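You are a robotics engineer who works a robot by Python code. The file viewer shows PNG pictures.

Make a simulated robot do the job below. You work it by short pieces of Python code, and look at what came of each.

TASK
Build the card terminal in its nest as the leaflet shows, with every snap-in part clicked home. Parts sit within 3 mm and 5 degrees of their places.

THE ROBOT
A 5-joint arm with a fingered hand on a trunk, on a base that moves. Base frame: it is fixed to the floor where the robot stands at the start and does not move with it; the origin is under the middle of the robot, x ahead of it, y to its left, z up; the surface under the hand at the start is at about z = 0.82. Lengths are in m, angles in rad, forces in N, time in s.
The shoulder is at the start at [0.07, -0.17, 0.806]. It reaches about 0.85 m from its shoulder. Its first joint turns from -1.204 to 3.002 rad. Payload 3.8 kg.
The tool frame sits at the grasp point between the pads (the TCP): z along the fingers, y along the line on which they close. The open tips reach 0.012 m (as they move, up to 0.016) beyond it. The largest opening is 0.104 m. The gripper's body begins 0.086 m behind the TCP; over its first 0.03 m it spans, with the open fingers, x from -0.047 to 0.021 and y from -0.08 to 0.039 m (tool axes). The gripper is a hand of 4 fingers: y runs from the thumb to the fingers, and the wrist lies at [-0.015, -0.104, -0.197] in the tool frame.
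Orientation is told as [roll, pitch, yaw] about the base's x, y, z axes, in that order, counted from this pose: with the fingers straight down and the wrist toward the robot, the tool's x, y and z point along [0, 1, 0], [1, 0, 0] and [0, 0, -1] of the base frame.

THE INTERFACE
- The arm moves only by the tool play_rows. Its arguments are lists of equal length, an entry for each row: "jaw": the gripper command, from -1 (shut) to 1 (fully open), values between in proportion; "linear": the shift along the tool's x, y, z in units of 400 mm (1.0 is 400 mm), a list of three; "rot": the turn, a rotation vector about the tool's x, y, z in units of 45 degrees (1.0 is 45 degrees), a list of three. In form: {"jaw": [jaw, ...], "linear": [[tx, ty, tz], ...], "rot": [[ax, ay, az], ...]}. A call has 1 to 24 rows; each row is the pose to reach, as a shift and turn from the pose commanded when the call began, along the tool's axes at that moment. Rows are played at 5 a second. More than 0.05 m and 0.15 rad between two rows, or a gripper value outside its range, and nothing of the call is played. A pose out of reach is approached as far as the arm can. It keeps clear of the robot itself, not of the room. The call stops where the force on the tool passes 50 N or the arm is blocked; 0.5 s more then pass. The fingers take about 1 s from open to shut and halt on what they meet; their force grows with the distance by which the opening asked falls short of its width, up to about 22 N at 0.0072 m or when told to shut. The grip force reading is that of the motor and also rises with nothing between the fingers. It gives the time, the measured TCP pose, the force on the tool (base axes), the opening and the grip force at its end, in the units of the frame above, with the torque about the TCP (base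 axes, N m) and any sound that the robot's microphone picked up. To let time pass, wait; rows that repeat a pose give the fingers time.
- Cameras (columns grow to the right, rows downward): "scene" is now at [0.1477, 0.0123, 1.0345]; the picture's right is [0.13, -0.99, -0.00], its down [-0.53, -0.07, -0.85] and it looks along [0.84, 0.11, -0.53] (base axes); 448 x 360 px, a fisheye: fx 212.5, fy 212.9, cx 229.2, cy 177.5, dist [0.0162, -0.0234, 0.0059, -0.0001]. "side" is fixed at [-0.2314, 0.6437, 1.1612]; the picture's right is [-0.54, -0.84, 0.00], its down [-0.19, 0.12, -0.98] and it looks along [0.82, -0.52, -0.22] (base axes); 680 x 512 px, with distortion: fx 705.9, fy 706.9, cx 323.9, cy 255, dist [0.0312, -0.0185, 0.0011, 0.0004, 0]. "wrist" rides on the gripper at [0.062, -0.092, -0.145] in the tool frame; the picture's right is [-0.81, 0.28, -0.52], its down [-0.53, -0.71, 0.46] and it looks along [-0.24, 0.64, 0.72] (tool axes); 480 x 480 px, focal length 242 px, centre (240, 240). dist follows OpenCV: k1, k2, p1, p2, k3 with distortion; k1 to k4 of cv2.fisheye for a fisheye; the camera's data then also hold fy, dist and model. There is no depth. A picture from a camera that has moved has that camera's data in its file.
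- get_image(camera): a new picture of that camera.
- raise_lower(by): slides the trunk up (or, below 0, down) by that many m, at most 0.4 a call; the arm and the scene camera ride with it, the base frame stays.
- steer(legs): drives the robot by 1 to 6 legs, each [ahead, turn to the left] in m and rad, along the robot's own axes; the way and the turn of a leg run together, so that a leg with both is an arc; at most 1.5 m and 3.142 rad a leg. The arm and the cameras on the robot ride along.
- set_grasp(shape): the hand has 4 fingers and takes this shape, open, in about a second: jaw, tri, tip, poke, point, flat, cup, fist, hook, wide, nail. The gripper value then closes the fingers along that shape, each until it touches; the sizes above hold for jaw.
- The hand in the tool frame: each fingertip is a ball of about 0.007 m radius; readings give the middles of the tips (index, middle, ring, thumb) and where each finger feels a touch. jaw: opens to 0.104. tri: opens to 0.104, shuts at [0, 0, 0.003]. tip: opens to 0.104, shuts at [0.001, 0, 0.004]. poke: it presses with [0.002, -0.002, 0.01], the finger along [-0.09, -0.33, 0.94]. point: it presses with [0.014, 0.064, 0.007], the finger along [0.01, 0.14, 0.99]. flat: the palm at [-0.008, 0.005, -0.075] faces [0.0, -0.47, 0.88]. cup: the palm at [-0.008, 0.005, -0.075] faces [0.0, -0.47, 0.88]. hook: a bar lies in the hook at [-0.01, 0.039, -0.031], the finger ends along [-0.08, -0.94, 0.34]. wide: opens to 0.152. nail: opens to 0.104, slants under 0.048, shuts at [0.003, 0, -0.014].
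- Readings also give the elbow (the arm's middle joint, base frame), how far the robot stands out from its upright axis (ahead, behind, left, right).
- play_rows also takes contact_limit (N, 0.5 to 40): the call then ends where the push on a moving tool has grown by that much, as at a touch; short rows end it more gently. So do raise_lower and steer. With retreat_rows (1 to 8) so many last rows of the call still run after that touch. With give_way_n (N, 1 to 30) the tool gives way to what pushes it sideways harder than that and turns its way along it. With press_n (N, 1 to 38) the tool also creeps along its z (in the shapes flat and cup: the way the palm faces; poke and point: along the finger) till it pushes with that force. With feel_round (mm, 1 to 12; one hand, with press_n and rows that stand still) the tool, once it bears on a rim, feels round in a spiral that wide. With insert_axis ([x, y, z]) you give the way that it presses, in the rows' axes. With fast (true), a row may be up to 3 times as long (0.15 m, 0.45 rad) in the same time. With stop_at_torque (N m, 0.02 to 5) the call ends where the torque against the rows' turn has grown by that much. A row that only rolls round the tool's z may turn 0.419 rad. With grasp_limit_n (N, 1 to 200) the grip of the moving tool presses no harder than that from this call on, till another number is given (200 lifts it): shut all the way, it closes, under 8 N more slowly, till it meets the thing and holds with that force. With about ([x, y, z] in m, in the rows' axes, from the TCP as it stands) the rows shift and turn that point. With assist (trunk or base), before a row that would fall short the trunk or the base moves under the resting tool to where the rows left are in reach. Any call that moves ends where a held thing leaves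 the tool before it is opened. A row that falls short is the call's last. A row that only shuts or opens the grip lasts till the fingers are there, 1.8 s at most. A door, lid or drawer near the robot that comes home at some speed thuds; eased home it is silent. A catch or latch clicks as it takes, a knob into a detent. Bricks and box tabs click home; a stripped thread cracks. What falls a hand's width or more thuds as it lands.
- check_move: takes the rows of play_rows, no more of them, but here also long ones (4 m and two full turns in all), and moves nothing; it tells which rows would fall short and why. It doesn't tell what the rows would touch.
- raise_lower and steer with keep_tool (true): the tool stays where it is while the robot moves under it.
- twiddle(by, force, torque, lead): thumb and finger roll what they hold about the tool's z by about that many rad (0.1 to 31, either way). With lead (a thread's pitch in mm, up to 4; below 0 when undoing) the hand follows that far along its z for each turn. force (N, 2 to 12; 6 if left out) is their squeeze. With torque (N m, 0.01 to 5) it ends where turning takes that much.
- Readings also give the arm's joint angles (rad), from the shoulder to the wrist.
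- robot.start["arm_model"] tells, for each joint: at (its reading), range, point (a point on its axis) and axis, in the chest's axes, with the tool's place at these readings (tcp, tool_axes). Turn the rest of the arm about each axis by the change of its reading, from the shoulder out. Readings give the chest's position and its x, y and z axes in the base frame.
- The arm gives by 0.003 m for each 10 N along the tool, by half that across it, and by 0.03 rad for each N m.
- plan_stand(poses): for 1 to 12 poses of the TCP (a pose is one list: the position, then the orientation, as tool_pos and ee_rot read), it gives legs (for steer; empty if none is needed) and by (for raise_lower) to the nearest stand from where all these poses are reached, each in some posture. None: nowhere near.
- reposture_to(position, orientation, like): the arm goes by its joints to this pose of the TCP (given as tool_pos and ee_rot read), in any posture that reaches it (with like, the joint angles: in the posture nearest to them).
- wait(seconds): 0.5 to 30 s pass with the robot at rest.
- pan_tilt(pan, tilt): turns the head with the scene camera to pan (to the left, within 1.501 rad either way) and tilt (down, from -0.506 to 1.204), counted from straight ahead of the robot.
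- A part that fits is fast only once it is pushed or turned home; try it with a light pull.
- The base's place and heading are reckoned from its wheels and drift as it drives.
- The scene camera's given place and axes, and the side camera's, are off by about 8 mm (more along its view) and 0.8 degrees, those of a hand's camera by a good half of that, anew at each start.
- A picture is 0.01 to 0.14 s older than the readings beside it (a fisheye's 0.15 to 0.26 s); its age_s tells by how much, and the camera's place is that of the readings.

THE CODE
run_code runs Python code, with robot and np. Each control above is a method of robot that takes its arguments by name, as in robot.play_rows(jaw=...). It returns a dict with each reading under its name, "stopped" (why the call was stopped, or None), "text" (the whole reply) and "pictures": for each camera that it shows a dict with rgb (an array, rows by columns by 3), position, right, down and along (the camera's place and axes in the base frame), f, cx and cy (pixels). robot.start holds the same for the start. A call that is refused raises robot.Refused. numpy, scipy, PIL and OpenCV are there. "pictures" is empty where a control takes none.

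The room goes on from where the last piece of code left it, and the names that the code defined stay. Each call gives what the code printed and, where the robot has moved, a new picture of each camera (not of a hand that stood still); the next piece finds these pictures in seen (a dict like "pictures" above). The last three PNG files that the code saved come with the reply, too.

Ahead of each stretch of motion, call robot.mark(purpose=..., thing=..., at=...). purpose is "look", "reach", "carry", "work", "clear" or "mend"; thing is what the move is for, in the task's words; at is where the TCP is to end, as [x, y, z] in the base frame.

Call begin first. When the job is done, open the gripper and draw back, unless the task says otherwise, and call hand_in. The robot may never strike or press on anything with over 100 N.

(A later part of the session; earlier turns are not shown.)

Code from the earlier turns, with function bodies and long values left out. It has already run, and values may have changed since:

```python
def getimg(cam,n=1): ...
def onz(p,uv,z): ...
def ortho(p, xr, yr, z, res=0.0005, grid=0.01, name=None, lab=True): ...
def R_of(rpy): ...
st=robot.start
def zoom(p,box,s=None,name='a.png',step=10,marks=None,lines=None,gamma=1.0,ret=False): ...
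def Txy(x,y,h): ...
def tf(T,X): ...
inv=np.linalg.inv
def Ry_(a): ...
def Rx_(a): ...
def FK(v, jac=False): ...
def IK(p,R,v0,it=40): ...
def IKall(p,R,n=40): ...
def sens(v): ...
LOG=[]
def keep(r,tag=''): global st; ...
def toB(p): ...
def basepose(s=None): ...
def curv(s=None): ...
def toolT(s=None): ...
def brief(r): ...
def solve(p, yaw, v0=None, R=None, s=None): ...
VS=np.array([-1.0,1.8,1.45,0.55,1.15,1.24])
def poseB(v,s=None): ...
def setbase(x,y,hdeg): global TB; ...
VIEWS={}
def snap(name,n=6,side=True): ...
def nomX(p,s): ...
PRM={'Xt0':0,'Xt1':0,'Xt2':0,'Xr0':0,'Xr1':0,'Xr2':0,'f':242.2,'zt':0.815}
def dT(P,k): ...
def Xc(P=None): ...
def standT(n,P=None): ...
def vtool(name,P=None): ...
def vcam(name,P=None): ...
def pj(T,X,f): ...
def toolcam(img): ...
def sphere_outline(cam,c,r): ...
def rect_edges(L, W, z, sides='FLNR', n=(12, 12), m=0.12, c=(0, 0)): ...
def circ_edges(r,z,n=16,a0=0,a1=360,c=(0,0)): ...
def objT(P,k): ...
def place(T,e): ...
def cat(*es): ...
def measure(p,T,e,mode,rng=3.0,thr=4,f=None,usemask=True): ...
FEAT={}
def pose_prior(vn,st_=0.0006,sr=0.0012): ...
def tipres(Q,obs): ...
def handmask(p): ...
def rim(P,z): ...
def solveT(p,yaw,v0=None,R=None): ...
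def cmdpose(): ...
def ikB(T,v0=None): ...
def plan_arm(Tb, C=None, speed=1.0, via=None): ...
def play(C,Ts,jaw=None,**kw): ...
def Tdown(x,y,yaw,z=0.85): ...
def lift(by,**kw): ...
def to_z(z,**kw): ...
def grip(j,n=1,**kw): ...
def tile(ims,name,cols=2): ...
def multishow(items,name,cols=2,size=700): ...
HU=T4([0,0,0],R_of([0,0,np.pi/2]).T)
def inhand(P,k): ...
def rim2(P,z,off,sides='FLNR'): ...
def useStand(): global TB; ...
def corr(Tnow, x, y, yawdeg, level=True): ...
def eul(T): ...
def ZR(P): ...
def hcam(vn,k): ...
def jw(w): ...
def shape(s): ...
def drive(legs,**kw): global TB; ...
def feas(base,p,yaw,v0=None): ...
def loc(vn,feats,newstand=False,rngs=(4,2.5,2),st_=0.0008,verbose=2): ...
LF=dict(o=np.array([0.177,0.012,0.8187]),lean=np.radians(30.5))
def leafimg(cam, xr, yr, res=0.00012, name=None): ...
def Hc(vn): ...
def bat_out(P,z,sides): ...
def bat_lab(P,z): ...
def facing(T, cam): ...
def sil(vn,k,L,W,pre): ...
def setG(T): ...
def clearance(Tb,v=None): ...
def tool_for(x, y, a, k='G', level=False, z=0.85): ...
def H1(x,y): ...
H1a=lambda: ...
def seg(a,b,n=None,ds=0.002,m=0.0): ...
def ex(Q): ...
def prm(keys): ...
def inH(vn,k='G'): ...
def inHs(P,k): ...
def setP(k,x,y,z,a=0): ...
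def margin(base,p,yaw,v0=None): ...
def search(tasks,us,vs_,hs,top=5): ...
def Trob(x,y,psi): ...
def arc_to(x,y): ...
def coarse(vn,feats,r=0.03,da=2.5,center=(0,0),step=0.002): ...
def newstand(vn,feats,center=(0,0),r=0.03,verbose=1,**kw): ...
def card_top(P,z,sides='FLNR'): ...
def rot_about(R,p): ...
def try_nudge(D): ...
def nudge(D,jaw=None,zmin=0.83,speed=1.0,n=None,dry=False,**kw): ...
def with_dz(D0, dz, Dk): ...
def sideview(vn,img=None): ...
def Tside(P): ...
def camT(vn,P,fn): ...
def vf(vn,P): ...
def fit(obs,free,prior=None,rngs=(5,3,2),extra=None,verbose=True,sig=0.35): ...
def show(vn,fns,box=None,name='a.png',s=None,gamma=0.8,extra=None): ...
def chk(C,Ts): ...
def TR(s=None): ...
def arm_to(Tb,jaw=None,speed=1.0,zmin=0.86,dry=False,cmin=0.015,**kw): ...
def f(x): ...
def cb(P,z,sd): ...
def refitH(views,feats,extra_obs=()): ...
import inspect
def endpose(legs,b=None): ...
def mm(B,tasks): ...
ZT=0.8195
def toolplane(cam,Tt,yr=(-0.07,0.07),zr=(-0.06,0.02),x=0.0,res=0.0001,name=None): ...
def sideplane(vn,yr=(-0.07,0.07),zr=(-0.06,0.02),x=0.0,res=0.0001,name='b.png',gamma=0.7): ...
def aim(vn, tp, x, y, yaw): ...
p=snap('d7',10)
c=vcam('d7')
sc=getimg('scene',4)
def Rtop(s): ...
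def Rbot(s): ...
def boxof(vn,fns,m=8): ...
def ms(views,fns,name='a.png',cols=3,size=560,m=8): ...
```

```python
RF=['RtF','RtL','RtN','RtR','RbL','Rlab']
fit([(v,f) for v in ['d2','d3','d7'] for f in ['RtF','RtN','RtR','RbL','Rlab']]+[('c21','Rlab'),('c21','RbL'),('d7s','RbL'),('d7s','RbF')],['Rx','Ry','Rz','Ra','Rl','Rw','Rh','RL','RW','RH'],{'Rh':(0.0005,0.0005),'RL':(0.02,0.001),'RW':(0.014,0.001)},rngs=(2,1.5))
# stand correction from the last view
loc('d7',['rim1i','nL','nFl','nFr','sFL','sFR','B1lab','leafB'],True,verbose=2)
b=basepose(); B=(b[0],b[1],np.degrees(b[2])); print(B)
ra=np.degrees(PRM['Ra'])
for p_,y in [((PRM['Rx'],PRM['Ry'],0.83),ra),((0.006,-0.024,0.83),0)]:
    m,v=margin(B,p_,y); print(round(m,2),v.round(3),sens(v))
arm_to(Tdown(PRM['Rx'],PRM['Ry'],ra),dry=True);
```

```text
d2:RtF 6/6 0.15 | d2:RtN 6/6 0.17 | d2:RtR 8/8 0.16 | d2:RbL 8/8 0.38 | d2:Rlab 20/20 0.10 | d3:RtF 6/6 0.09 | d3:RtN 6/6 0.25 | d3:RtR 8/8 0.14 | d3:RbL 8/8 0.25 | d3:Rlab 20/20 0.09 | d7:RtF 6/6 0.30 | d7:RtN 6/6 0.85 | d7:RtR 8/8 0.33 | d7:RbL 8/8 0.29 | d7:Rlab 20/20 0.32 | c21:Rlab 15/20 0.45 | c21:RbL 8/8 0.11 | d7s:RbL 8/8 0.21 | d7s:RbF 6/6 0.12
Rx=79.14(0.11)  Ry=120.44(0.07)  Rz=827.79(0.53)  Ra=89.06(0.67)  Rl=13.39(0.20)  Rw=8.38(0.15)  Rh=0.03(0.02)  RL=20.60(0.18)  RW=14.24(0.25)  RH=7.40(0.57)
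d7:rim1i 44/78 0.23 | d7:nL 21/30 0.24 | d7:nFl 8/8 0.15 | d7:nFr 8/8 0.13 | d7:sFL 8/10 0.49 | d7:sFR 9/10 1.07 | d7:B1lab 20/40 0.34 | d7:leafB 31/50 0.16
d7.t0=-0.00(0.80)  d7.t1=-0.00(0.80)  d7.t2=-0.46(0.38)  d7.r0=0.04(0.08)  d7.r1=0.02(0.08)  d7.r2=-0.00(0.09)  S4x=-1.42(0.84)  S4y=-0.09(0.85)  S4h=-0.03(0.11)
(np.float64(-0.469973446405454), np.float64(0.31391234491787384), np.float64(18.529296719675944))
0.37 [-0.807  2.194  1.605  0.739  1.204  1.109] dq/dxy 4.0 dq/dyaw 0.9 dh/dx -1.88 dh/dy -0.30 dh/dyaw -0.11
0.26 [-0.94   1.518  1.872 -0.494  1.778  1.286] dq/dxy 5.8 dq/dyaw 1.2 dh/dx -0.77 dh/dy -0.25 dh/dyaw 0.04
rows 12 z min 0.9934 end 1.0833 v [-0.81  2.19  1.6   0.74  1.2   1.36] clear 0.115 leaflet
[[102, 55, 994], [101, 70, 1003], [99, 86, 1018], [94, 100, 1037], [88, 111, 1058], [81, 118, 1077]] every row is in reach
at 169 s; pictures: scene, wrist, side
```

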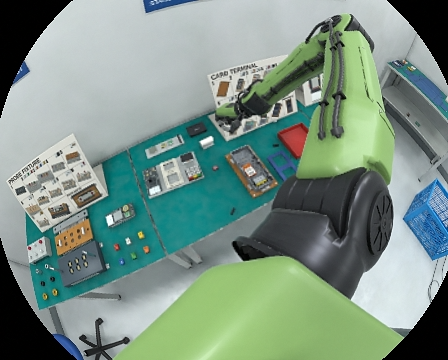

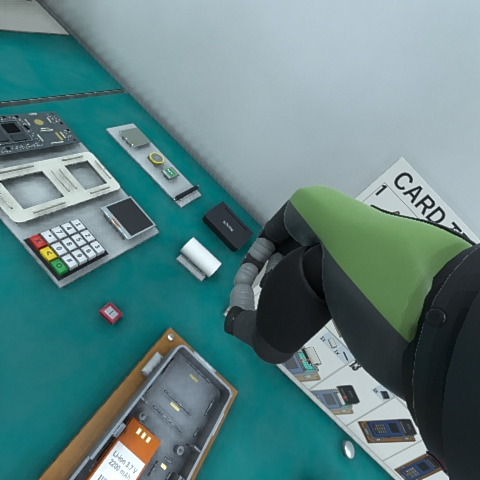

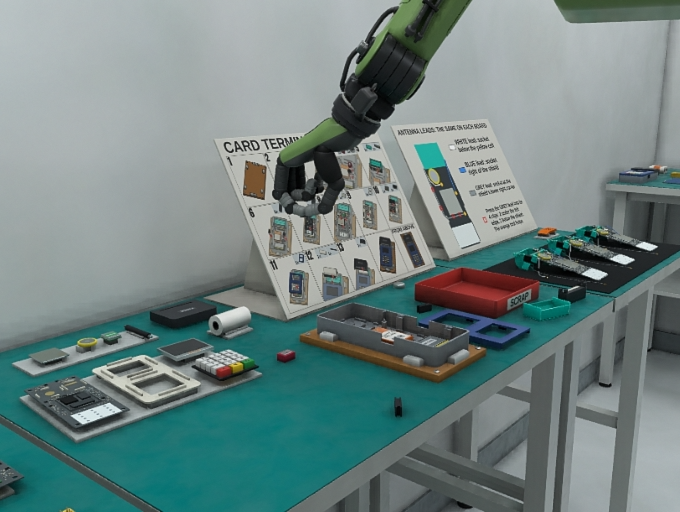

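```python
for k,v in VIEWS.items():
    if 'st' in v: print(k,v['st']['time'],v['st']['gripper_width'],v['st'].get('touch'))
def jq(r): a=r['joint angles']; return np.array([a[0],a[1],a[3],a[5],a[6],1.2])
def slipint(v0,v1,n,ease=True):
    # integral of Jdot*qdot at the TCP over the move, in tool axes (m/s)
    T=n*0.2; N=60; a=np.linspace(0,1,N+1); s=0.5*a+0.5*(3*a**2-2*a**3) if (ease and n>3) else a
    d=v1-v0; d[5]=0; out=np.zeros(3); e=1e-2
    for i in range(N):
        m=(s[i]+s[i+1])/2; sd=(s[i+1]-s[i])/(T/N); p=[poseB(v0+d*(m+k*e)) for k in (-1,0,1)]
        acc=(p[0][:3,3]-2*p[1][:3,3]+p[2][:3,3])/e**2*sd**2; out+=p[1][:3,:3].T@acc*T/N
    return out
print(curv(), jq(st))
for i in (27,48,49,55,76):
    r0,r1=LOG[i-1][1],LOG[i][1]; dt=r1['time']-r0['time']; n=max(1,round((dt-0.45)/0.2))
    print(i,round(dt,1),(jq(r1)-jq(r0)).round(2),'slip*b (tool axes, mm/s)',(-slipint(jq(r0),jq(r1),n)*1000).round(0))
```

```text
h1 23.9 0.1039 None
h2 25.4 0.1039 None
h3 30.9 0.1039 None
h4 32.2 0.0788 [[0.0063, 0.0408, 0.0043], [-0.011, 0.0409, 0.0046], [-0.0266, 0.0414, 0.0003], [0.0018, -0.0435, 0.003]]
h5 33.9 0.0794 [[0.0061, 0.0421, 0.0042], [-0.0104, 0.0421, 0.0038], [-0.0279, 0.0411, 0.0005], [0.0003, -0.0421, 0.0023]]
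h6 41.4 0.0784 [[0.0055, 0.0422, 0.004], [-0.0108, 0.0423, 0.0038], [-0.0265, 0.0415, -0.0002], [-0.0001, -0.0423, 0.0025]]
w0 0.0 0.1035 None
w1 8.7 0.1035 None
h7 43.2 0.0784 [[0.0063, 0.0419, 0.0042], [-0.0113, 0.0419, 0.004], [-0.0272, 0.0409, 0.0001], [0.0004, -0.0417, 0.0034]]
h8 45.5 0.0784 [[0.0065, 0.0413, 0.0031], [-0.0107, 0.0397, 0.0039], [-0.0281, 0.0409, 0.0007], [0.0007, -0.0428, 0.0027]]
h9 52.0 0.0972 None
b1 56.3 0.0752 None
b2 58.8 0.0731 None
b3 61.4 0.0725 [None, [-0.011, 0.0409, 0.0119], None, None]
b4 63.8 0.0502 [[0.0087, 0.0261, 0.0033], [-0.0094, 0.0265, 0.0029], None, [-0.0003, -0.0299, 0.0034]]
b5 64.8 0.0498 [[0.0087, 0.0257, 0.004], [-0.0089, 0.026, 0.003], None, [0.0004, -0.0308, 0.0031]]
b6 69.8 0.049 [[0.0093, 0.0259, 0.004], [-0.0085, 0.026, 0.0043], None, [0.0003, -0.0302, 0.0025]]
b7 72.4 0.049 [[0.008, 0.0261, 0.0042], [-0.0093, 0.0259, 0.0038], None, [-0.001, -0.0297, 0.0024]]
b8 75.4 0.0493 [[0.0093, 0.0263, 0.0038], [-0.0095, 0.0267, 0.004], None, [0.0003, -0.03, 0.0024]]
b9 77.6 0.0611 None
b10 81.1 0.0072 [[0.0053, 0.0106, 0.0118], None, None, [0.0043, -0.0134, 0.0115]]
c1 104.2 0.0493 None
c2 110.3 0.0473 None
c3 112.9 0.0388 None
c4 115.0 0.039 [None, [-0.0093, 0.0475, -0.0025], None, None]
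c5 116.3 0.034 [None, [-0.0084, 0.046, -0.0022], None, None]
c6 117.4 0.0355 [None, None, None, [0.0045, -0.0281, 0.0118]]
c7 118.5 0.0287 [[0.0093, 0.0161, 0.0041], [-0.0085, 0.0159, 0.0038], None, [0.0023, -0.021, 0.006]]
c8 119.7 0.0282 [[0.0087, 0.0163, 0.0045], [-0.0087, 0.0161, 0.0038], None, [0.0006, -0.018, 0.0037]]
c9 124.7 0.0282 [[0.0087, 0.0163, 0.0033], [-0.0094, 0.0165, 0.0045], None, [0.0002, -0.0178, 0.004]]
c10 126.9 0.0113 None
c11 129.7 0.0467 None
c12 130.8 0.0467 [[0.0135, 0.0318, 0.012], None, None, None]
c13 133.2 0.0297 [[0.0084, 0.0169, 0.0044], [-0.0087, 0.0169, 0.0042], None, [0.0006, -0.017, 0.0035]]
c14 135.1 0.0297 [[0.0078, 0.0167, 0.0043], [-0.0079, 0.017, 0.004], None, [0.0002, -0.0168, 0.0027]]
c15 138.6 0.0297 [[0.0084, 0.0167, 0.0049], [-0.008, 0.0165, 0.0042], None, [0.0001, -0.0178, 0.0036]]
c16 140.2 0.0309 [[0.0088, 0.0172, 0.0032], [-0.0088, 0.0162, 0.0037], None, [0.0002, -0.0182, 0.0024]]
c17 143.1 0.038 [None, None, None, [0.0032, -0.0332, 0.0087]]
c18 143.1 0.038 [None, None, None, [0.0032, -0.0332, 0.0087]]
c19 145.0 0.0002 None
c20 146.6 0.0002 None
c21 147.3 0.0002 None
c22 148.5 0.0002 [[0.0049, 0.0024, 0.0082], None, None, [0.0025, -0.0048, 0.0078]]
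d0 149.9 0.0002 None
d1 154.4 0.0002 None
d2 158.5 0.0338 None
d3 161.0 0.0319 None
d4 163.8 0.0167 [[0.0036, 0.0083, -0.0133], None, None, [0.0027, -0.0121, -0.0146]]
d5 164.7 0.0139 [[0.0032, 0.0091, -0.0119], None, None, [0.0028, -0.0108, -0.0141]]
d6 168.8 0.0 None
d7 168.8 0.0 None
[-0.911   1.957   1.84   -0.302   1.997   1.3614] [-0.911  1.957  1.84  -0.302  1.997  1.2  ]
27 5.0 [-0.17  0.88 -0.16  1.16 -0.76  0.  ] slip*b (tool axes, mm/s) [-68.  12.  -7.]
48 2.3 [-0.03 -0.02  0.79 -0.81  0.    0.  ] slip*b (tool axes, mm/s) [-37.  76.  62.]
49 2.2 [-0.   -0.05  0.68 -0.7  -0.03  0.  ] slip*b (tool axes, mm/s) [14. 26. 71.]
55 1.9 [ 0.19 -0.37  0.13  0.05 -0.1   0.  ] slip*b (tool axes, mm/s) [-37. -15.   6.]
76 1.4 [ 0.01 -0.2   0.02 -0.07 -0.14  0.  ] slip*b (tool axes, mm/s) [-9.  7. -4.]
at 169 s; pictures: none, as the robot has not moved
```

```python
bx=(190,240,290,340)
tile([zoom(VIEWS[v],bx,5.5,None,20,ret=True,gamma=0.8) for v in ['c7','c8','c9','c13','c14','c15']],'a.png',3)
print(FEAT['GBlab'],FEAT['GCtop'])
sv=dict(PRM)
for v in ['c8','c9','c13','c14','c15']:
    if v+'s' not in VIEWS: sideview(v)
tile([sideplane(v,(-0.04,0.04),(-0.015,0.025),0.025,0.0001,None) for v in ['c8','c9','c13','c14']],'b.png',2)
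```

```text
(<function <lambda> at 0x7f2afe407880>, (0.1, 0.4, 0.5), 20, 'tool') (<function <lambda> at 0x7f2afe4384a0>, (0.5, 0.4, 0.1), 25, 'tool')
at 169 s; pictures: a.png, b.png
```

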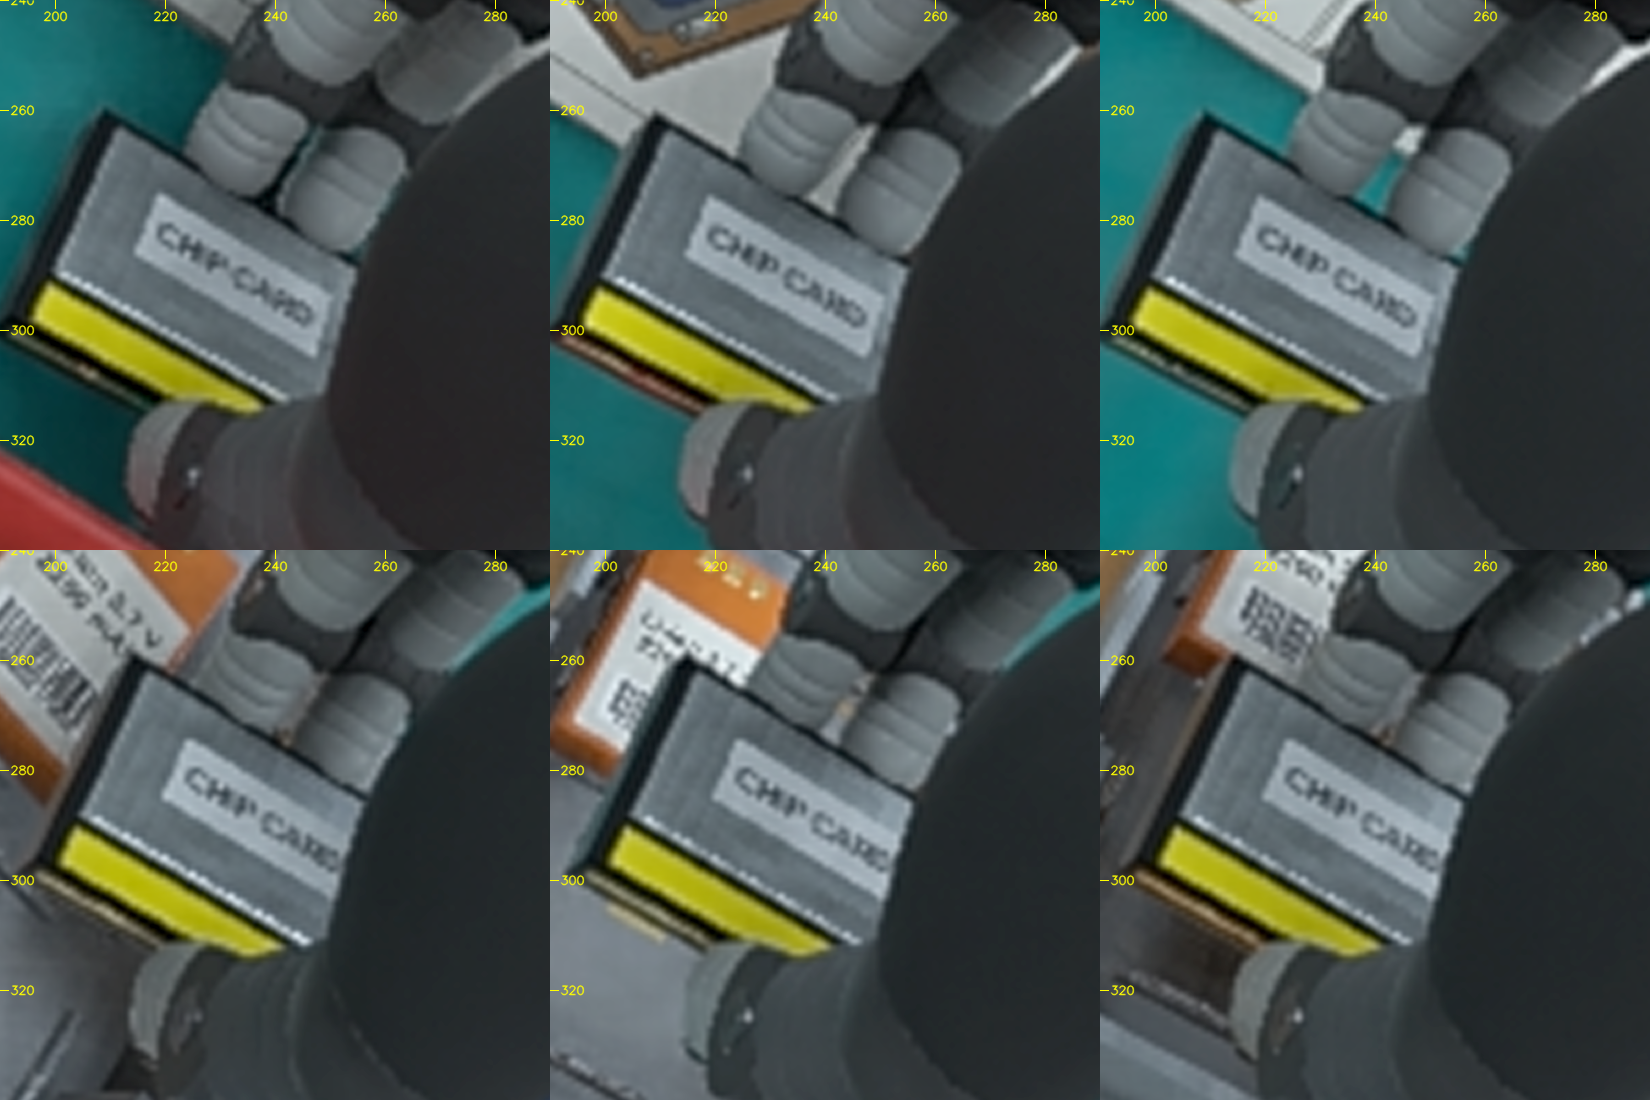

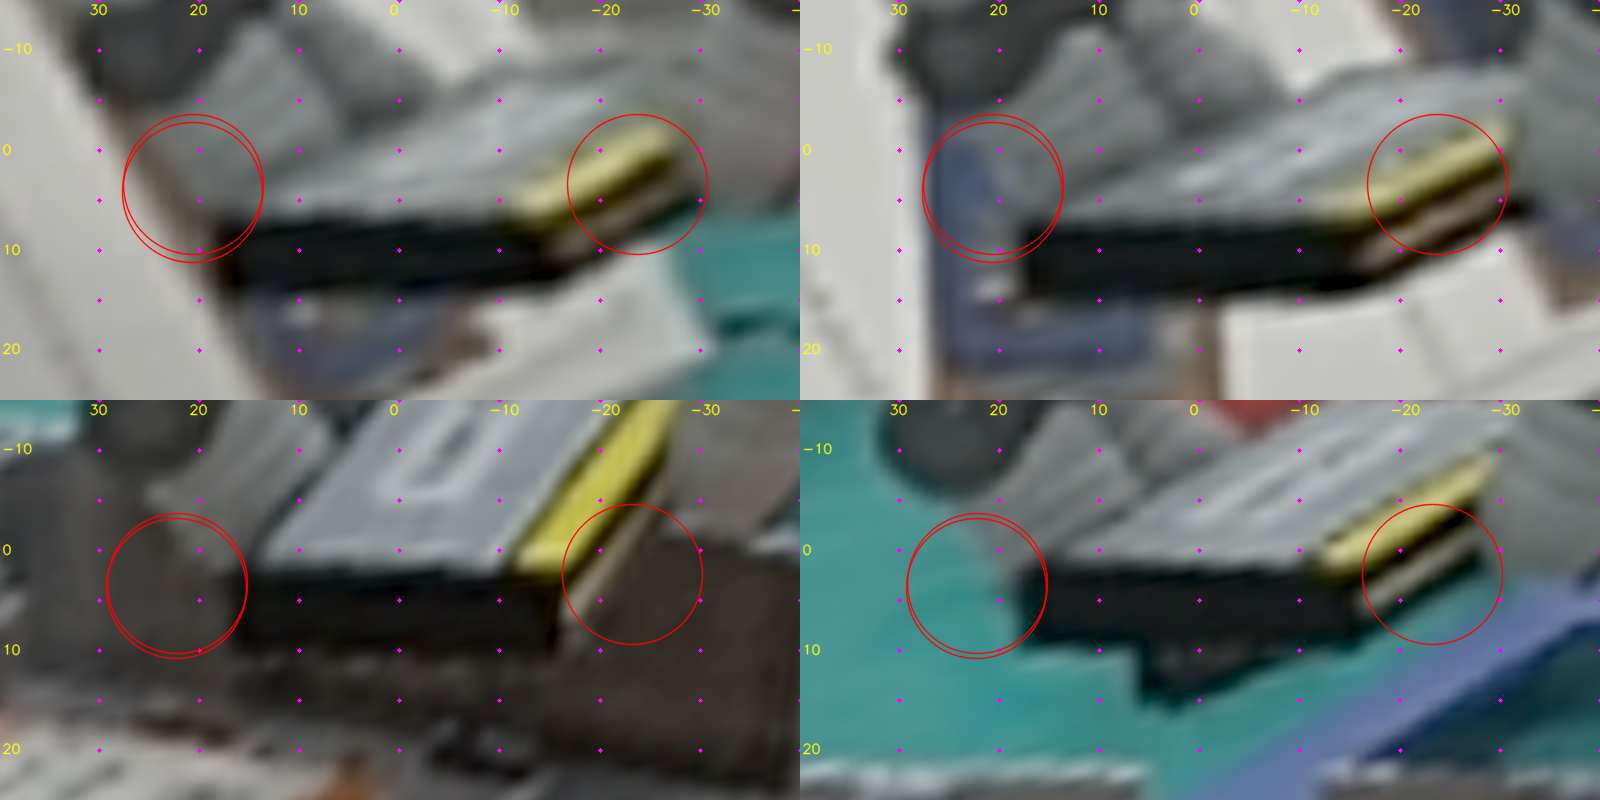

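```python
def Rlean(yaw,phi,pit=0):
    # hand at bench yaw, leaning by phi about the pinch axis (phi>0: wrist goes toward tool +x), pit about tool x
    return R_of([0,0,np.radians(yaw)])@Ry_(np.radians(-phi))@Rx_(np.radians(pit))
print((Rlean(0,30)@np.array([0,0,-1])).round(2))
def marg(base,p,R,v0=None,off=(0,0,0)):
    Ti=inv(Txy(base[0],base[1],np.radians(base[2]))); pr=tf(Ti,np.array(p)-R@np.array(off)); 
    v=IK(pr,Ti[:3,:3]@R,VS if v0 is None else v0,30)
    if v is None: return -1,None
    c=np.abs(inv(FK(v,True)[2])[:5,:2]).max()
    return min((v[0]+1.19)*2,2.56-v[1],2.51-v[2],v[2]-0.3,2.0-abs(v[3]),3-abs(v[4]),(1.45-v[5])*4,(9-c)*0.08),v
for ph in (-30,-20,-10,0,10,20,30,40):
    m1,v1=marg(B,(PRM['Rx'],PRM['Ry'],0.832),Rlean(89,ph)); m2,v2=marg(B,(0.006,-0.024,0.875),Rlean(0,ph))
    print(ph,round(m1,2),None if v1 is None else v1.round(2),round(m2,2),None if v2 is None else v2.round(2))
print(robot.start['arm_model'])
```

```text
[0.   0.5  0.87]
-30 -1 None 0.45 [-0.83  1.32  1.51  0.26  1.9   1.33]
-20 -1 None 0.44 [-0.87  1.37  1.62  0.02  1.83  1.34]
-10 0.2 [-0.76  2.27  1.47  1.03  1.39  1.05] 0.38 [-0.9   1.43  1.75 -0.24  1.79  1.34]
0 0.37 [-0.81  2.19  1.61  0.74  1.2   1.11] 0.26 [-0.94  1.52  1.87 -0.49  1.78  1.33]
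10 0.45 [-0.81  2.1   1.73  0.49  1.03  1.14] 0.1 [-1.02  1.68  1.99 -0.75  1.85  1.31]
20 0.44 [-0.78  1.98  1.84  0.28  0.84  1.16] -0.14 [-1.22  1.99  2.04 -0.98  2.11  1.31]
30 0.4 [-0.74  1.84  1.93  0.11  0.63  1.16] -1 None
40 0.36 [-0.69  1.66  2.   -0.02  0.38  1.17] -1 None
{'at': [2.21604, -0.16895, 0.0, 0.36792, 0.0, -1.93801, 0.16895], 'range': [[-1.15192, 2.96706], [-0.40143, 2.56563], [0.0, 0.0], [0.03491, 2.51327], [0.0, 0.0], [-2.00713, 2.00713], [-3.00197, 3.00197]], 'point': [[0.07, -0.1004, 0.0001], [0.07, -0.1695, 0.0001], [0.1502, -0.1524, 0.0605], [0.3196, -0.1124, 0.225], [0.3916, -0.0964, 0.2855], [0.4916, -0.0661, 0.4475], [0.5247, -0.0661, 0.4036]], 'axis': [[0.0, -1.0, 0.0001], [0.6014, -0.0001, -0.799], [0.0, 0.0, 0.0], [0.1343, -0.9858, 0.1012], [0.0, 0.0, 0.0], [0.1343, -0.9858, 0.1012], [0.6019, 0.0, -0.7986]], 'slides': [False, False, False, False, False, False, False], 'tcp': [0.5961, -0.0511, 0.2503], 'tool_axes': [[-0.0001, 1.0, 0.0], [1.0, 0.0001, 0.0001], [0.0001, 0.0, -1.0]]}
at 169 s; pictures: none, as the robot has not moved
```

```python
robot.mark(purpose='reach',thing='red magnetic head',at=toB([PRM['Rx'],PRM['Ry'],0.832]))
shape('tip')
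ra=89.0
Tg=Tdown(PRM['Rx'],PRM['Ry'],ra); Tg[:3,3]-=Tg[:3,:3]@np.array([0.001,0,0])
arm_to(Tg,jaw=jw(0.030))
to_z(0.852)
p=snap('e1'); sideview('e1')
loc('e1',['rim1i','nL','nFl','sFL','RtF','RtN','RtR','Rlab'],st_=0.002,verbose=2)
print(st['fingertips'])
show('e1',['rim1i','nL','nFl','sFL','RtF','RtN','RtR','Rlab'],(0,0,480,480),'a.png',s=2.3); zoom(p['side'],(220,270,340,380),10,'b.png',10)
```

```text
t 170.4 stop None | tcp [101.1  49.4 989.2] rpy [-0.06 -1.49 15.56] | F [0.2, -0.2, -0.7] M [0.03, 0.01, 0.02] | w 0.092 gf 0.0 | base [-470.   313.9] 18.52 chest 1.3621
   tips [[-0.0001, 0.0559, 0.0027], [-0.0085, -0.0042, -0.0481], [-0.0245, -0.0066, -0.0551], [0.0003, -0.0563, 0.0033]]
rows 12 z min 0.9924 end 1.0848 v [-0.8   2.2   1.6   0.74  1.21  1.36] clear 0.114 leaflet
t 173.4 stop None | tcp [  80.3  120.1 1086.1] rpy [-0.    0.06 89.02] | F [-0.2, -0.5, 0.8] M [0.0, -0.01, 0.03] | w 0.0312 gf 0.0 | base [-470.  314.] 18.51 chest 1.3621
   >> joints allow a turn about the tool's z of: [0.0, 0.0]
t 176.6 stop None | tcp [ 80.1 119.  851.8] rpy [ 0.    0.06 88.9 ] | F [0.4, -0.4, 0.9] M [-0.02, -0.02, 0.01] | w 0.0299 gf 0.1 | base [-469.8  314.1] 18.49 chest 1.1282
e1:rim1i 18/78 0.99 | e1:nL 20/30 0.44 | e1:nFl 6/8 0.87 | e1:sFL 9/10 0.54 | e1:RtF 6/6 0.23 | e1:RtN 0/6 0.00 | e1:RtR 5/8 0.24 | e1:Rlab 20/20 0.23
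e1.t0=1.76(0.20)  e1.t1=3.07(0.09)  e1.t2=-1.06(0.37)  e1.r0=-0.01(0.08)  e1.r1=-0.01(0.08)  e1.r2=0.12(0.06)
[[0.0007, 0.0215, 0.0044], [-0.0093, -0.0038, -0.047], [-0.0249, -0.0067, -0.0552], [-0.0005, -0.0224, 0.0028]]
at 177 s; pictures: scene, wrist, side, a.png, b.png
```

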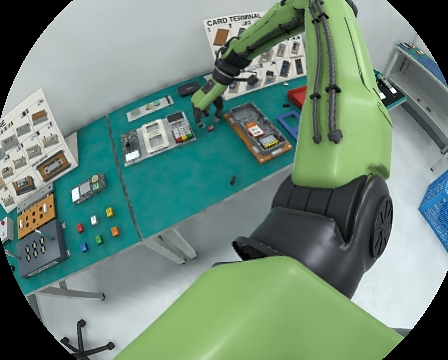

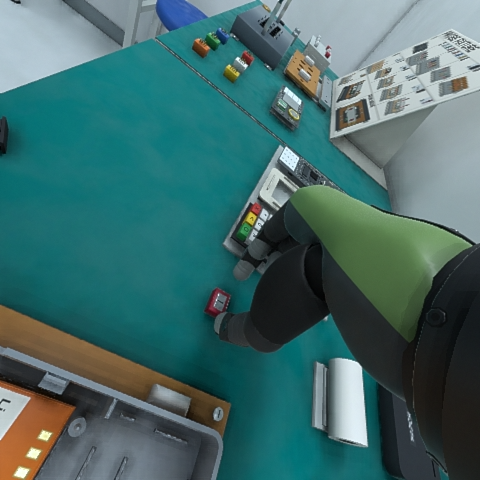

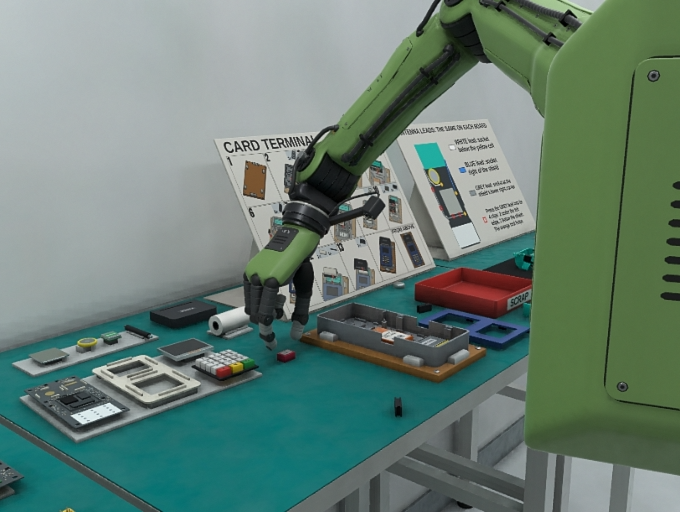

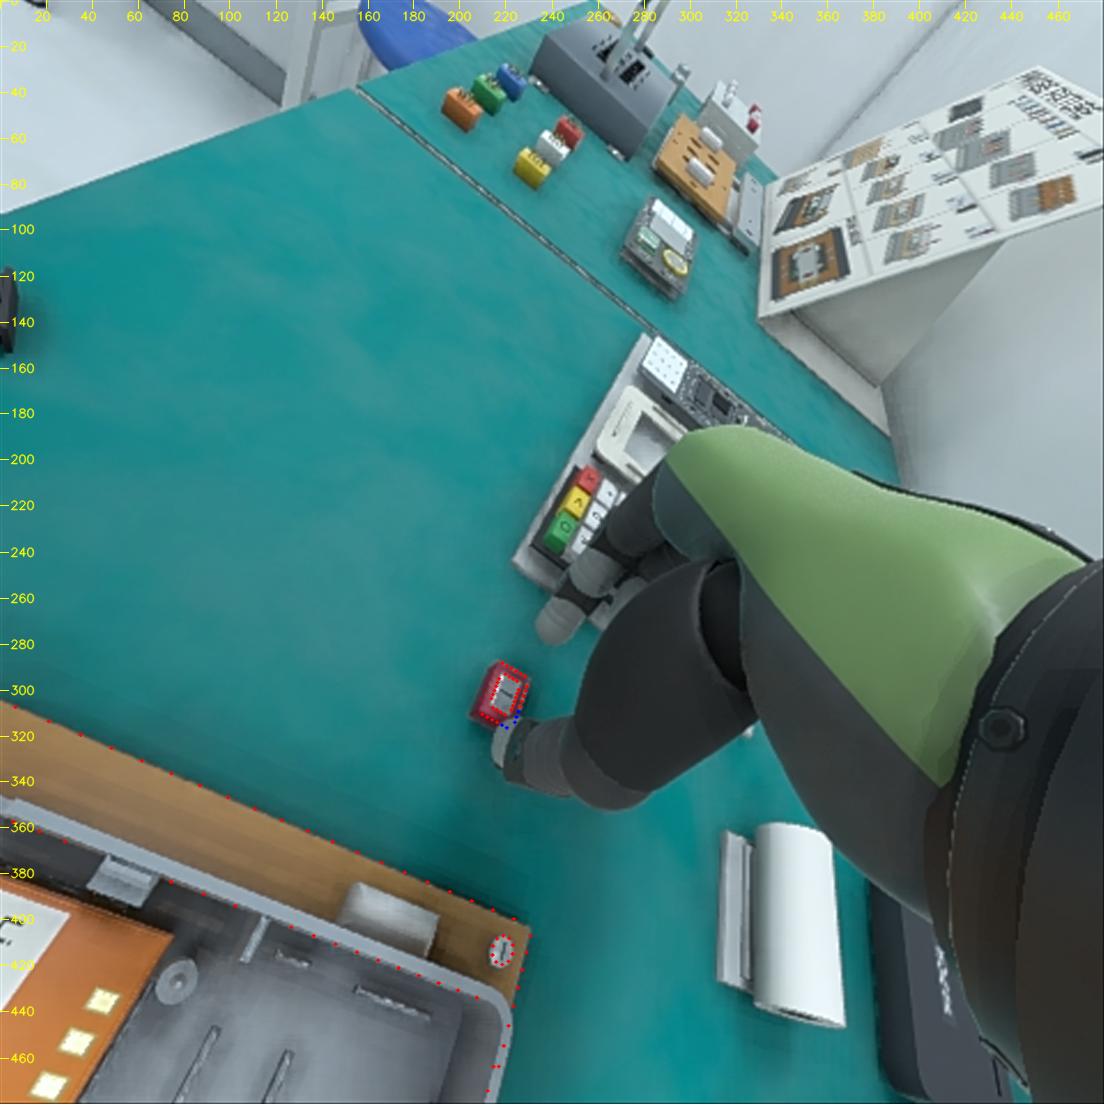

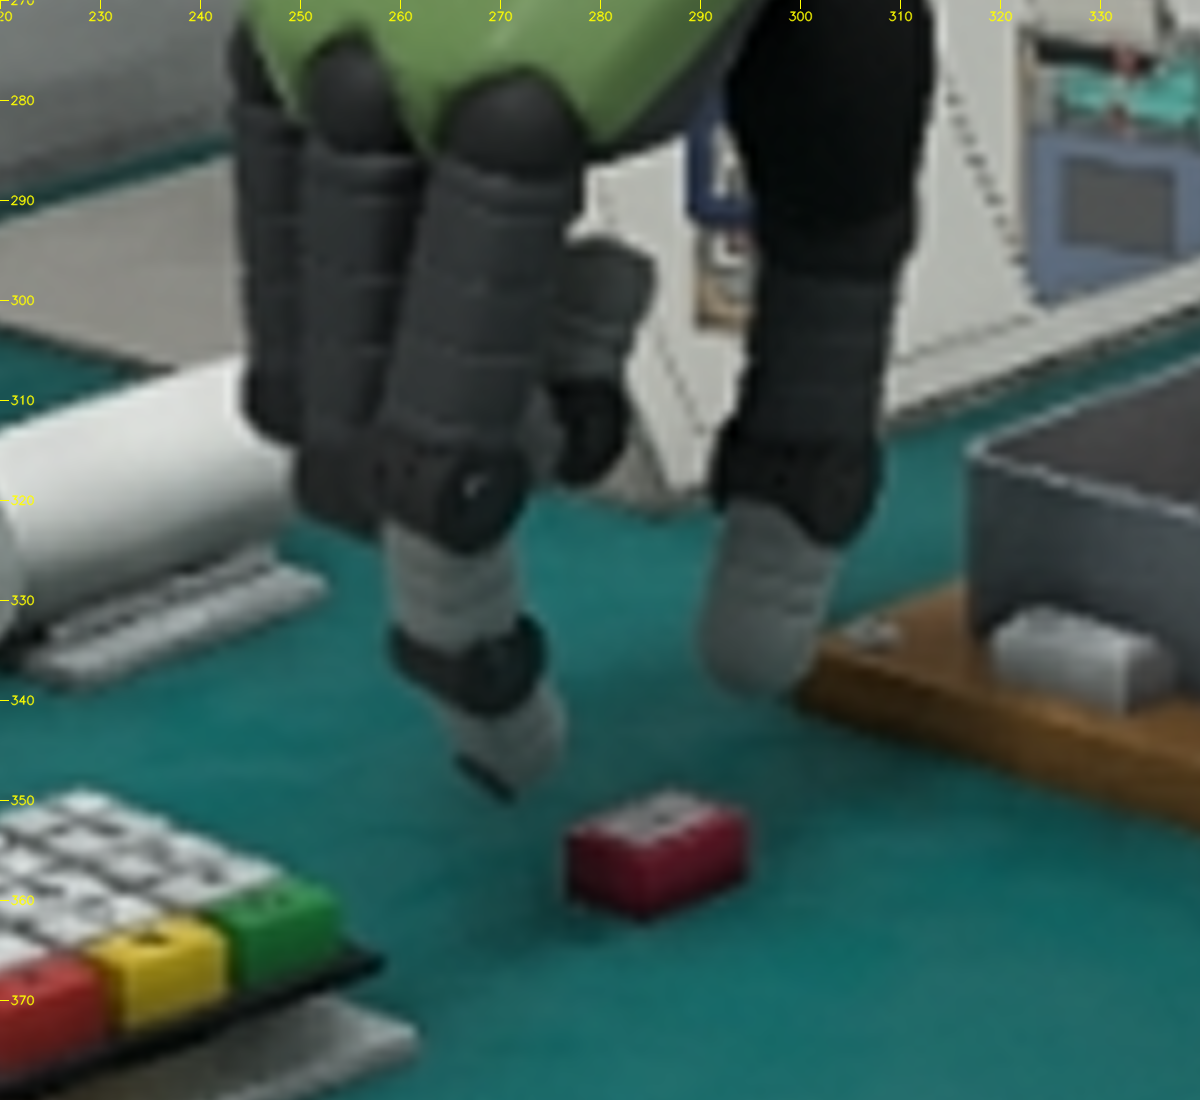

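```python
pri={}
for v in ['d1','d2','d3','e1']: pri.update(pose_prior(v,0.0008,0.0015))
ob=[('d1',f) for f in ['rim1i','nL','C1top','B1lab']]+[('d2',f) for f in ['rim1i','nL','nFl','sFL','pW','pH','Rlab']]+[('d3',f) for f in ['rim1i','nL','Rlab']]+[('e1',f) for f in ['rim1i','nL','nFl','sFL','RtF','RtR','RbL','Rlab']]+[('c21','Rlab')]
fit(ob,['S4x','S4y','S4h','Rx','Ry','Rz','Ra','Rh','RH']+list(pri),{**pri,'Rh':(0.0005,0.0004)},rngs=(3,2,1.5),verbose=2); useStand()
T=vtool('e1'); print('red in tool',eul(inv(HU)@inv(T)@objT(PRM,'R')))
ms(['e1','d3','e1s'],['RtF','RtL','RtN','RtR','RbL','RbF','RbN','Rlab'])
```

```text
d1:rim1i 25/78 0.22 | d1:nL 19/30 0.14 | d1:C1top 33/56 0.16 | d1:B1lab 40/40 0.17 | d2:rim1i 16/78 0.10 | d2:nL 14/30 0.10 | d2:nFl 8/8 0.37 | d2:sFL 3/10 1.06 | d2:pW 8/10 0.15 | d2:pH 8/10 0.16 | d2:Rlab 11/20 0.07 | d3:rim1i 16/78 0.09 | d3:nL 8/30 0.16 | d3:Rlab 9/20 0.15 | e1:rim1i 18/78 0.68 | e1:nL 20/30 0.23 | e1:nFl 5/8 0.39 | e1:sFL 10/10 0.67 | e1:RtF 6/6 0.10 | e1:RtR 5/8 0.15 | e1:RbL 8/8 0.07 | e1:Rlab 20/20 0.20 | c21:Rlab 16/20 0.31
S4x=-0.12(0.44)  S4y=0.46(0.42)  S4h=0.20(0.08)  Rx=78.51(0.28)  Ry=120.86(0.26)  Rz=828.86(0.53)  Ra=89.09(1.22)  Rh=0.02(0.02)  RH=6.92(0.77)  d1.t0=0.90(0.46)  d1.t1=0.71(0.47)  d1.t2=0.88(0.43)  d1.r0=-0.01(0.08)  d1.r1=-0.01(0.08)  d1.r2=0.03(0.07)  d2.t0=0.04(0.45)  d2.t1=-0.34(0.45)  d2.t2=0.77(0.58)  d2.r0=-0.02(0.08)  d2.r1=0.00(0.08)  d2.r2=0.01(0.07)  d3.t0=-0.95(0.47)  d3.t1=-2.51(0.46)  d3.t2=-0.03(0.62)  d3.r0=0.03(0.08)  d3.r1=-0.01(0.09)  d3.r2=-0.04(0.07)  e1.t0=0.02(0.45)  e1.t1=2.14(0.42)  e1.t2=0.55(0.45)  e1.r0=0.02(0.08)  e1.r1=-0.00(0.08)  e1.r2=0.04(0.07)
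red in tool [ -2.44  -1.22 -23.49] mm [ 0.   -0.04 89.91] deg
at 177 s; pictures: a.png
```

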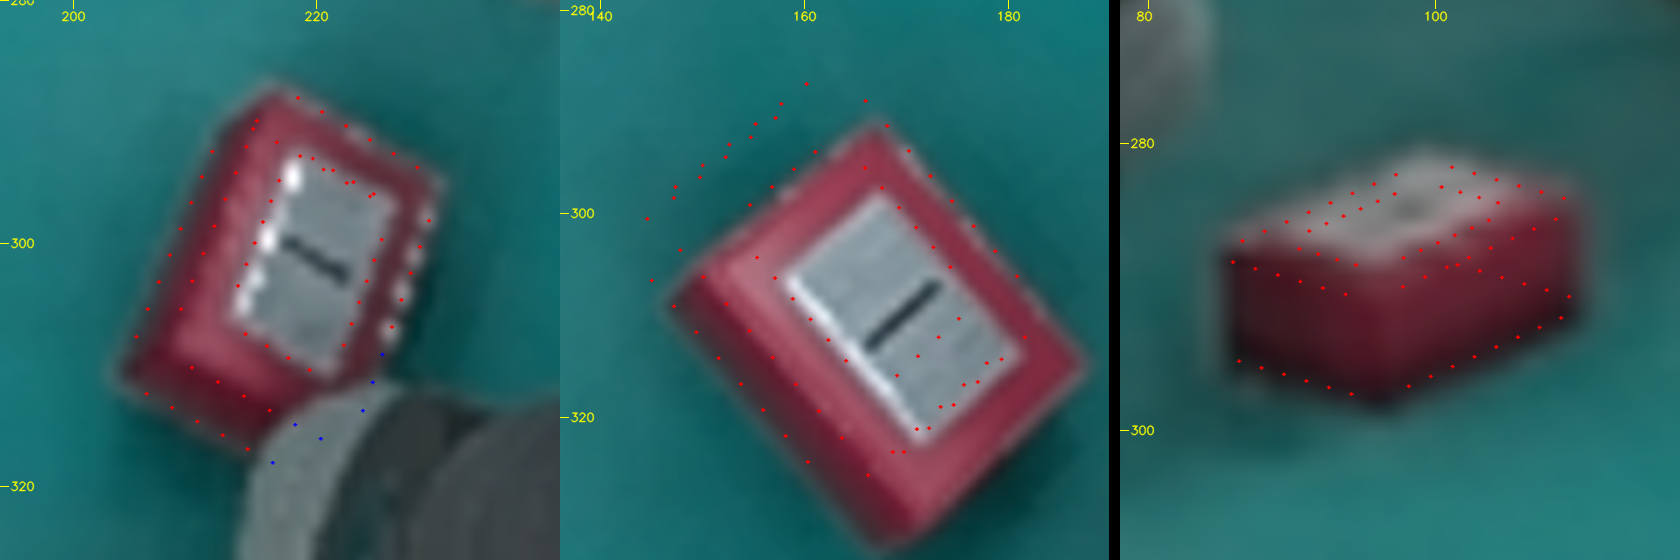

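```python
PRM.update({'S4x':-0.00011,'S4y':0.00283,'S4h':np.radians(0.06)}); useStand()
setP('R',0.0792,0.1204,ZT+0.0088,89); PRM.update({'RL':0.0202,'RW':0.014,'RH':0.0088,'Rh':0.0005})
FS={'d1':['rim1i','nL','C1top','B1lab'],'d2':['rim1i','nL','nFl','sFL','pW','pH'],'d3':['rim1i','nL','pW'],'e1':['nL','nFl','sFL','rim1i'],'d7':['rim1i','nL','nFl','nFr','sFL','sFR','B1lab','leafB']}
for v,f in FS.items():
    for k in pose_prior(v): PRM[k]=0
    if v=='d7': PRM['d7.t0']=-0.0011; PRM['d7.t1']=-0.0029
    loc(v,f,st_=0.0015,rngs=(4,2.5,1.5))
ms(['e1','d3','d2','c21','d7','e1s'],['RtF','RtL','RtN','RtR','RbL','RbF','RbN','Rlab'])
show('e1',FS['e1'],(0,290,240,480),'b.png',s=6);
```

```text
d1:rim1i 25/78 0.24 | d1:nL 19/30 0.15 | d1:C1top 33/56 0.15 | d1:B1lab 40/40 0.18
d1.t0=0.75(0.28)  d1.t1=-1.54(0.31)  d1.t2=1.17(0.49)  d1.r0=0.00(0.08)  d1.r1=0.03(0.08)  d1.r2=0.07(0.07)
d2:rim1i 29/78 0.18 | d2:nL 14/30 0.13 | d2:nFl 8/8 0.16 | d2:sFL 10/10 0.42 | d2:pW 10/10 0.11 | d2:pH 10/10 0.18
d2.t0=-0.15(0.26)  d2.t1=0.12(0.26)  d2.t2=1.49(0.55)  d2.r0=0.01(0.08)  d2.r1=0.01(0.08)  d2.r2=0.04(0.07)
d3:rim1i 24/78 0.21 | d3:nL 8/30 0.34 | d3:pW 10/10 0.34
d3.t0=-1.14(0.34)  d3.t1=-0.54(0.33)  d3.t2=0.19(0.52)  d3.r0=0.02(0.08)  d3.r1=-0.01(0.08)  d3.r2=0.01(0.08)
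e1:nL 20/30 0.21 | e1:nFl 5/8 0.16 | e1:sFL 10/10 0.72 | e1:rim1i 18/78 0.70
e1.t0=-0.48(0.48)  e1.t1=-0.12(0.09)  e1.t2=1.33(0.80)  e1.r0=0.03(0.08)  e1.r1=-0.02(0.08)  e1.r2=0.12(0.06)
d7:rim1i 44/78 0.25 | d7:nL 21/30 0.24 | d7:nFl 8/8 0.10 | d7:nFr 8/8 0.13 | d7:sFL 10/10 0.43 | d7:sFR 8/10 0.82 | d7:B1lab 20/40 0.33 | d7:leafB 31/50 0.19
d7.t0=-1.18(0.23)  d7.t1=-3.05(0.18)  d7.t2=-0.69(0.40)  d7.r0=0.04(0.07)  d7.r1=0.04(0.08)  d7.r2=-0.05(0.05)
Traceback (most recent call last):
  File "code108", line 8, in <module>
    ms(['e1','d3','d2','c21','d7','e1s'],['RtF','RtL','RtN','RtR','RbL','RbF','RbN','Rlab'])
    ~~^^^^^^^^^^^^^^^^^^^^^^^^^^^^^^^^^^^^^^^^^^^^^^^^^^^^^^^^^^^^^^^^^^^^^^^^^^^^^^^^^^^^^^
  File "code101", line 10, in ms
    def ms(views,fns,name='a.png',cols=3,size=560,m=8): multishow([(v,fns,boxof(v,fns,m)) for v in views],name,cols,size)
                                                                          ~~~~~^^^^^^^^^
  File "code101", line 8, in boxof
    A=np.vstack([pj(camT(vn,PRM,fn),FEAT[fn][0](PRM)[0],vf(vn,PRM)) for fn in fns]); c=(A.min(0)+A.max(0))/2; h=(A.max(0)-A.min(0)).max()/2+m
                 ~~^^^^^^^^^^^^^^^^^^^^^^^^^^^^^^^^^^^^^^^^^^^^^^^^
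  File "code19", line 18, in pj
    c=(X-T[:3,3])@T[:3,:3]; z=np.maximum(c[:,2:],1e-3); return c[:,:2]/z*f+239.5
                                                               ~~~~~~~~~^~
TypeError: unsupported operand type(s) for *: 'float' and 'dict'
at 177 s; pictures: none, as the robot has not moved
```

```python
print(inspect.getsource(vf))
import types,linecache
used={}
def names(co):
    s=set(co.co_names)
    for k in co.co_consts:
        if isinstance(k,types.CodeType): s|=names(k)
    return s
for n_,fn_ in list(globals().items()):
    if isinstance(fn_,types.FunctionType) and fn_.__code__.co_filename.startswith('code'):
        for g_ in names(fn_.__code__):
            if g_ in globals() and not isinstance(globals()[g_],(types.FunctionType,types.ModuleType,type)): used.setdefault(g_,[]).append(n_)
for k_,F_ in FEAT.items():
    for g_ in names(F_[0].__code__):
        if g_ in globals() and not isinstance(globals()[g_],(types.FunctionType,types.ModuleType,type)): used.setdefault(g_,[]).append('FEAT:'+k_)
for g_,u in used.items(): print(g_,type(globals()[g_]).__name__,u[:4])
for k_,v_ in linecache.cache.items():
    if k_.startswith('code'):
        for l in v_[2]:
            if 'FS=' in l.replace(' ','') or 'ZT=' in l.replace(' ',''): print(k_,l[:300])
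```

```text
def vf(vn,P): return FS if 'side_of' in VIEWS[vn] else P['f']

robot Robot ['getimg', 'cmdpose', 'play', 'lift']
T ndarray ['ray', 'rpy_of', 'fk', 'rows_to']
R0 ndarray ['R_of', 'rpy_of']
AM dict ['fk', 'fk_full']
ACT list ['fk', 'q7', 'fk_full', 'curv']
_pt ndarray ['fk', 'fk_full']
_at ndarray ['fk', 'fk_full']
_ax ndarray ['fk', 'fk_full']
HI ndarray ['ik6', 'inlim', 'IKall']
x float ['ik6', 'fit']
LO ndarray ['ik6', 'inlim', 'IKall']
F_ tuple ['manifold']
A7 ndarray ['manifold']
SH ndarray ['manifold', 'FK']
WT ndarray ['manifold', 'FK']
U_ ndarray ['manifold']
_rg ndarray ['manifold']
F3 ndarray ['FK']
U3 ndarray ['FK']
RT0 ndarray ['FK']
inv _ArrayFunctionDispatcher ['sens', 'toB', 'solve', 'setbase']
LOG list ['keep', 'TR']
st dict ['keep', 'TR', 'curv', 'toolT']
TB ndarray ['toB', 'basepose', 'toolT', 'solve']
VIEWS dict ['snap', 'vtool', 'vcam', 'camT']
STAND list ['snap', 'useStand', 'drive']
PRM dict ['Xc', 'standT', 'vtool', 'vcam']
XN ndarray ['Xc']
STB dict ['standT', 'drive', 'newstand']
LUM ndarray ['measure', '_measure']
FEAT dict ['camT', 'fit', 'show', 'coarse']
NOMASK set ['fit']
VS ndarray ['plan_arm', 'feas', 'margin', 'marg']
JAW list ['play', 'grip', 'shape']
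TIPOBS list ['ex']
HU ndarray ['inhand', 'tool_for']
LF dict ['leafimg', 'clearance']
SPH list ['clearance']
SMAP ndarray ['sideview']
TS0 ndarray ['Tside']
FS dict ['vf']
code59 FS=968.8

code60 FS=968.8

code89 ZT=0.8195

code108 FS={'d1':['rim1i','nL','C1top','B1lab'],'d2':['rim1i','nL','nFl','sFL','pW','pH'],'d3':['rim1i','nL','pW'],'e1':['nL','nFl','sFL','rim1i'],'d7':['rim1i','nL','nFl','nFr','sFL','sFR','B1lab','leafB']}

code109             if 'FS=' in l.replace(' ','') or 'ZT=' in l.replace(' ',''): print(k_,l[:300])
at 177 s; pictures: none, as the robot has not moved
```

```python
FS=968.8
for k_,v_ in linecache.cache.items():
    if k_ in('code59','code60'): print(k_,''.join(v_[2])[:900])
RF=['RtF','RtN','RtR','RbL','Rlab']
fit([('e1',f_) for f_ in ['RtF','RtR','RbL','RbN','Rlab']],['Rx','Ry','Ra'],{'Ra':(np.radians(89),0.01)},rngs=(3,2,1.5))
print('red in tool',eul(inv(HU)@inv(vtool('e1'))@objT(PRM,'R')))
ms(['e1','d3','d2','c21','d7','e1s'],['RtF','RtL','RtN','RtR','RbL','RbF','RbN','Rlab'])
```

```text
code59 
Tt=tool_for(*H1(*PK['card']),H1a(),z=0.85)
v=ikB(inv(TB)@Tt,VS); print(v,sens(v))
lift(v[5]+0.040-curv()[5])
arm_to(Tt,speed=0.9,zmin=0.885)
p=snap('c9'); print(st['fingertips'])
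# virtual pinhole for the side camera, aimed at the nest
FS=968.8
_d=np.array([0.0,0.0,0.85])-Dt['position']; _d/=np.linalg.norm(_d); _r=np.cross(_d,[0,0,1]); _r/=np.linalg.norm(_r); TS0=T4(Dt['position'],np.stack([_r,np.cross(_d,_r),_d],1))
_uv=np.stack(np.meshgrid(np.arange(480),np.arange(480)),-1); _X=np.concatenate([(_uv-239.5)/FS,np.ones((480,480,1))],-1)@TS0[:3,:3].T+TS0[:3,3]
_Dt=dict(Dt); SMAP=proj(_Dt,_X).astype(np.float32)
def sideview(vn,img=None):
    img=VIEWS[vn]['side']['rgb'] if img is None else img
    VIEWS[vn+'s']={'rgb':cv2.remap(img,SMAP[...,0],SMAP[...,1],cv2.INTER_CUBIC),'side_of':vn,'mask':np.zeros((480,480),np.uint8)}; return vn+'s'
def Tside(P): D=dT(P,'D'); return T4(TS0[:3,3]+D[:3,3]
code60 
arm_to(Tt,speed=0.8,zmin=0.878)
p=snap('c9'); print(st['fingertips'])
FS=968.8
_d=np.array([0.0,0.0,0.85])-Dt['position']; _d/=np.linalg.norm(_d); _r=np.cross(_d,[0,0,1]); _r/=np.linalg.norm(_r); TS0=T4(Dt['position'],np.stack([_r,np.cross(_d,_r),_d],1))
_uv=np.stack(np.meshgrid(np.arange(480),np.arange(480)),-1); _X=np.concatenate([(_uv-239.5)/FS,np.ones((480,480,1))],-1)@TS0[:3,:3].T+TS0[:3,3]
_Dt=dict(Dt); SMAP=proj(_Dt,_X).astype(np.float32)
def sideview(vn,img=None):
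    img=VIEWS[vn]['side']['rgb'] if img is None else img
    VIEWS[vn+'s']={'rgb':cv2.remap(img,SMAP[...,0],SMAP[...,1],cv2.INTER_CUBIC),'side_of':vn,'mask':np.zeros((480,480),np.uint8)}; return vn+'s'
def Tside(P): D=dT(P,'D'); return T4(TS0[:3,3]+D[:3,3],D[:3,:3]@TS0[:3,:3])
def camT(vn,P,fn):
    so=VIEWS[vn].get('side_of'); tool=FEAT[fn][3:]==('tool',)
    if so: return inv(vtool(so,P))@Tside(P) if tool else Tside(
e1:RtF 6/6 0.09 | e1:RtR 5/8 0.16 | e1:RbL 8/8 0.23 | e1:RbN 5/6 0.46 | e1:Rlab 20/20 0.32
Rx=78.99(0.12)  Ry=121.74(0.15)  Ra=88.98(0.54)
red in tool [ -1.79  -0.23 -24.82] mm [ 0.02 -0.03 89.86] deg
at 177 s; pictures: a.png
```

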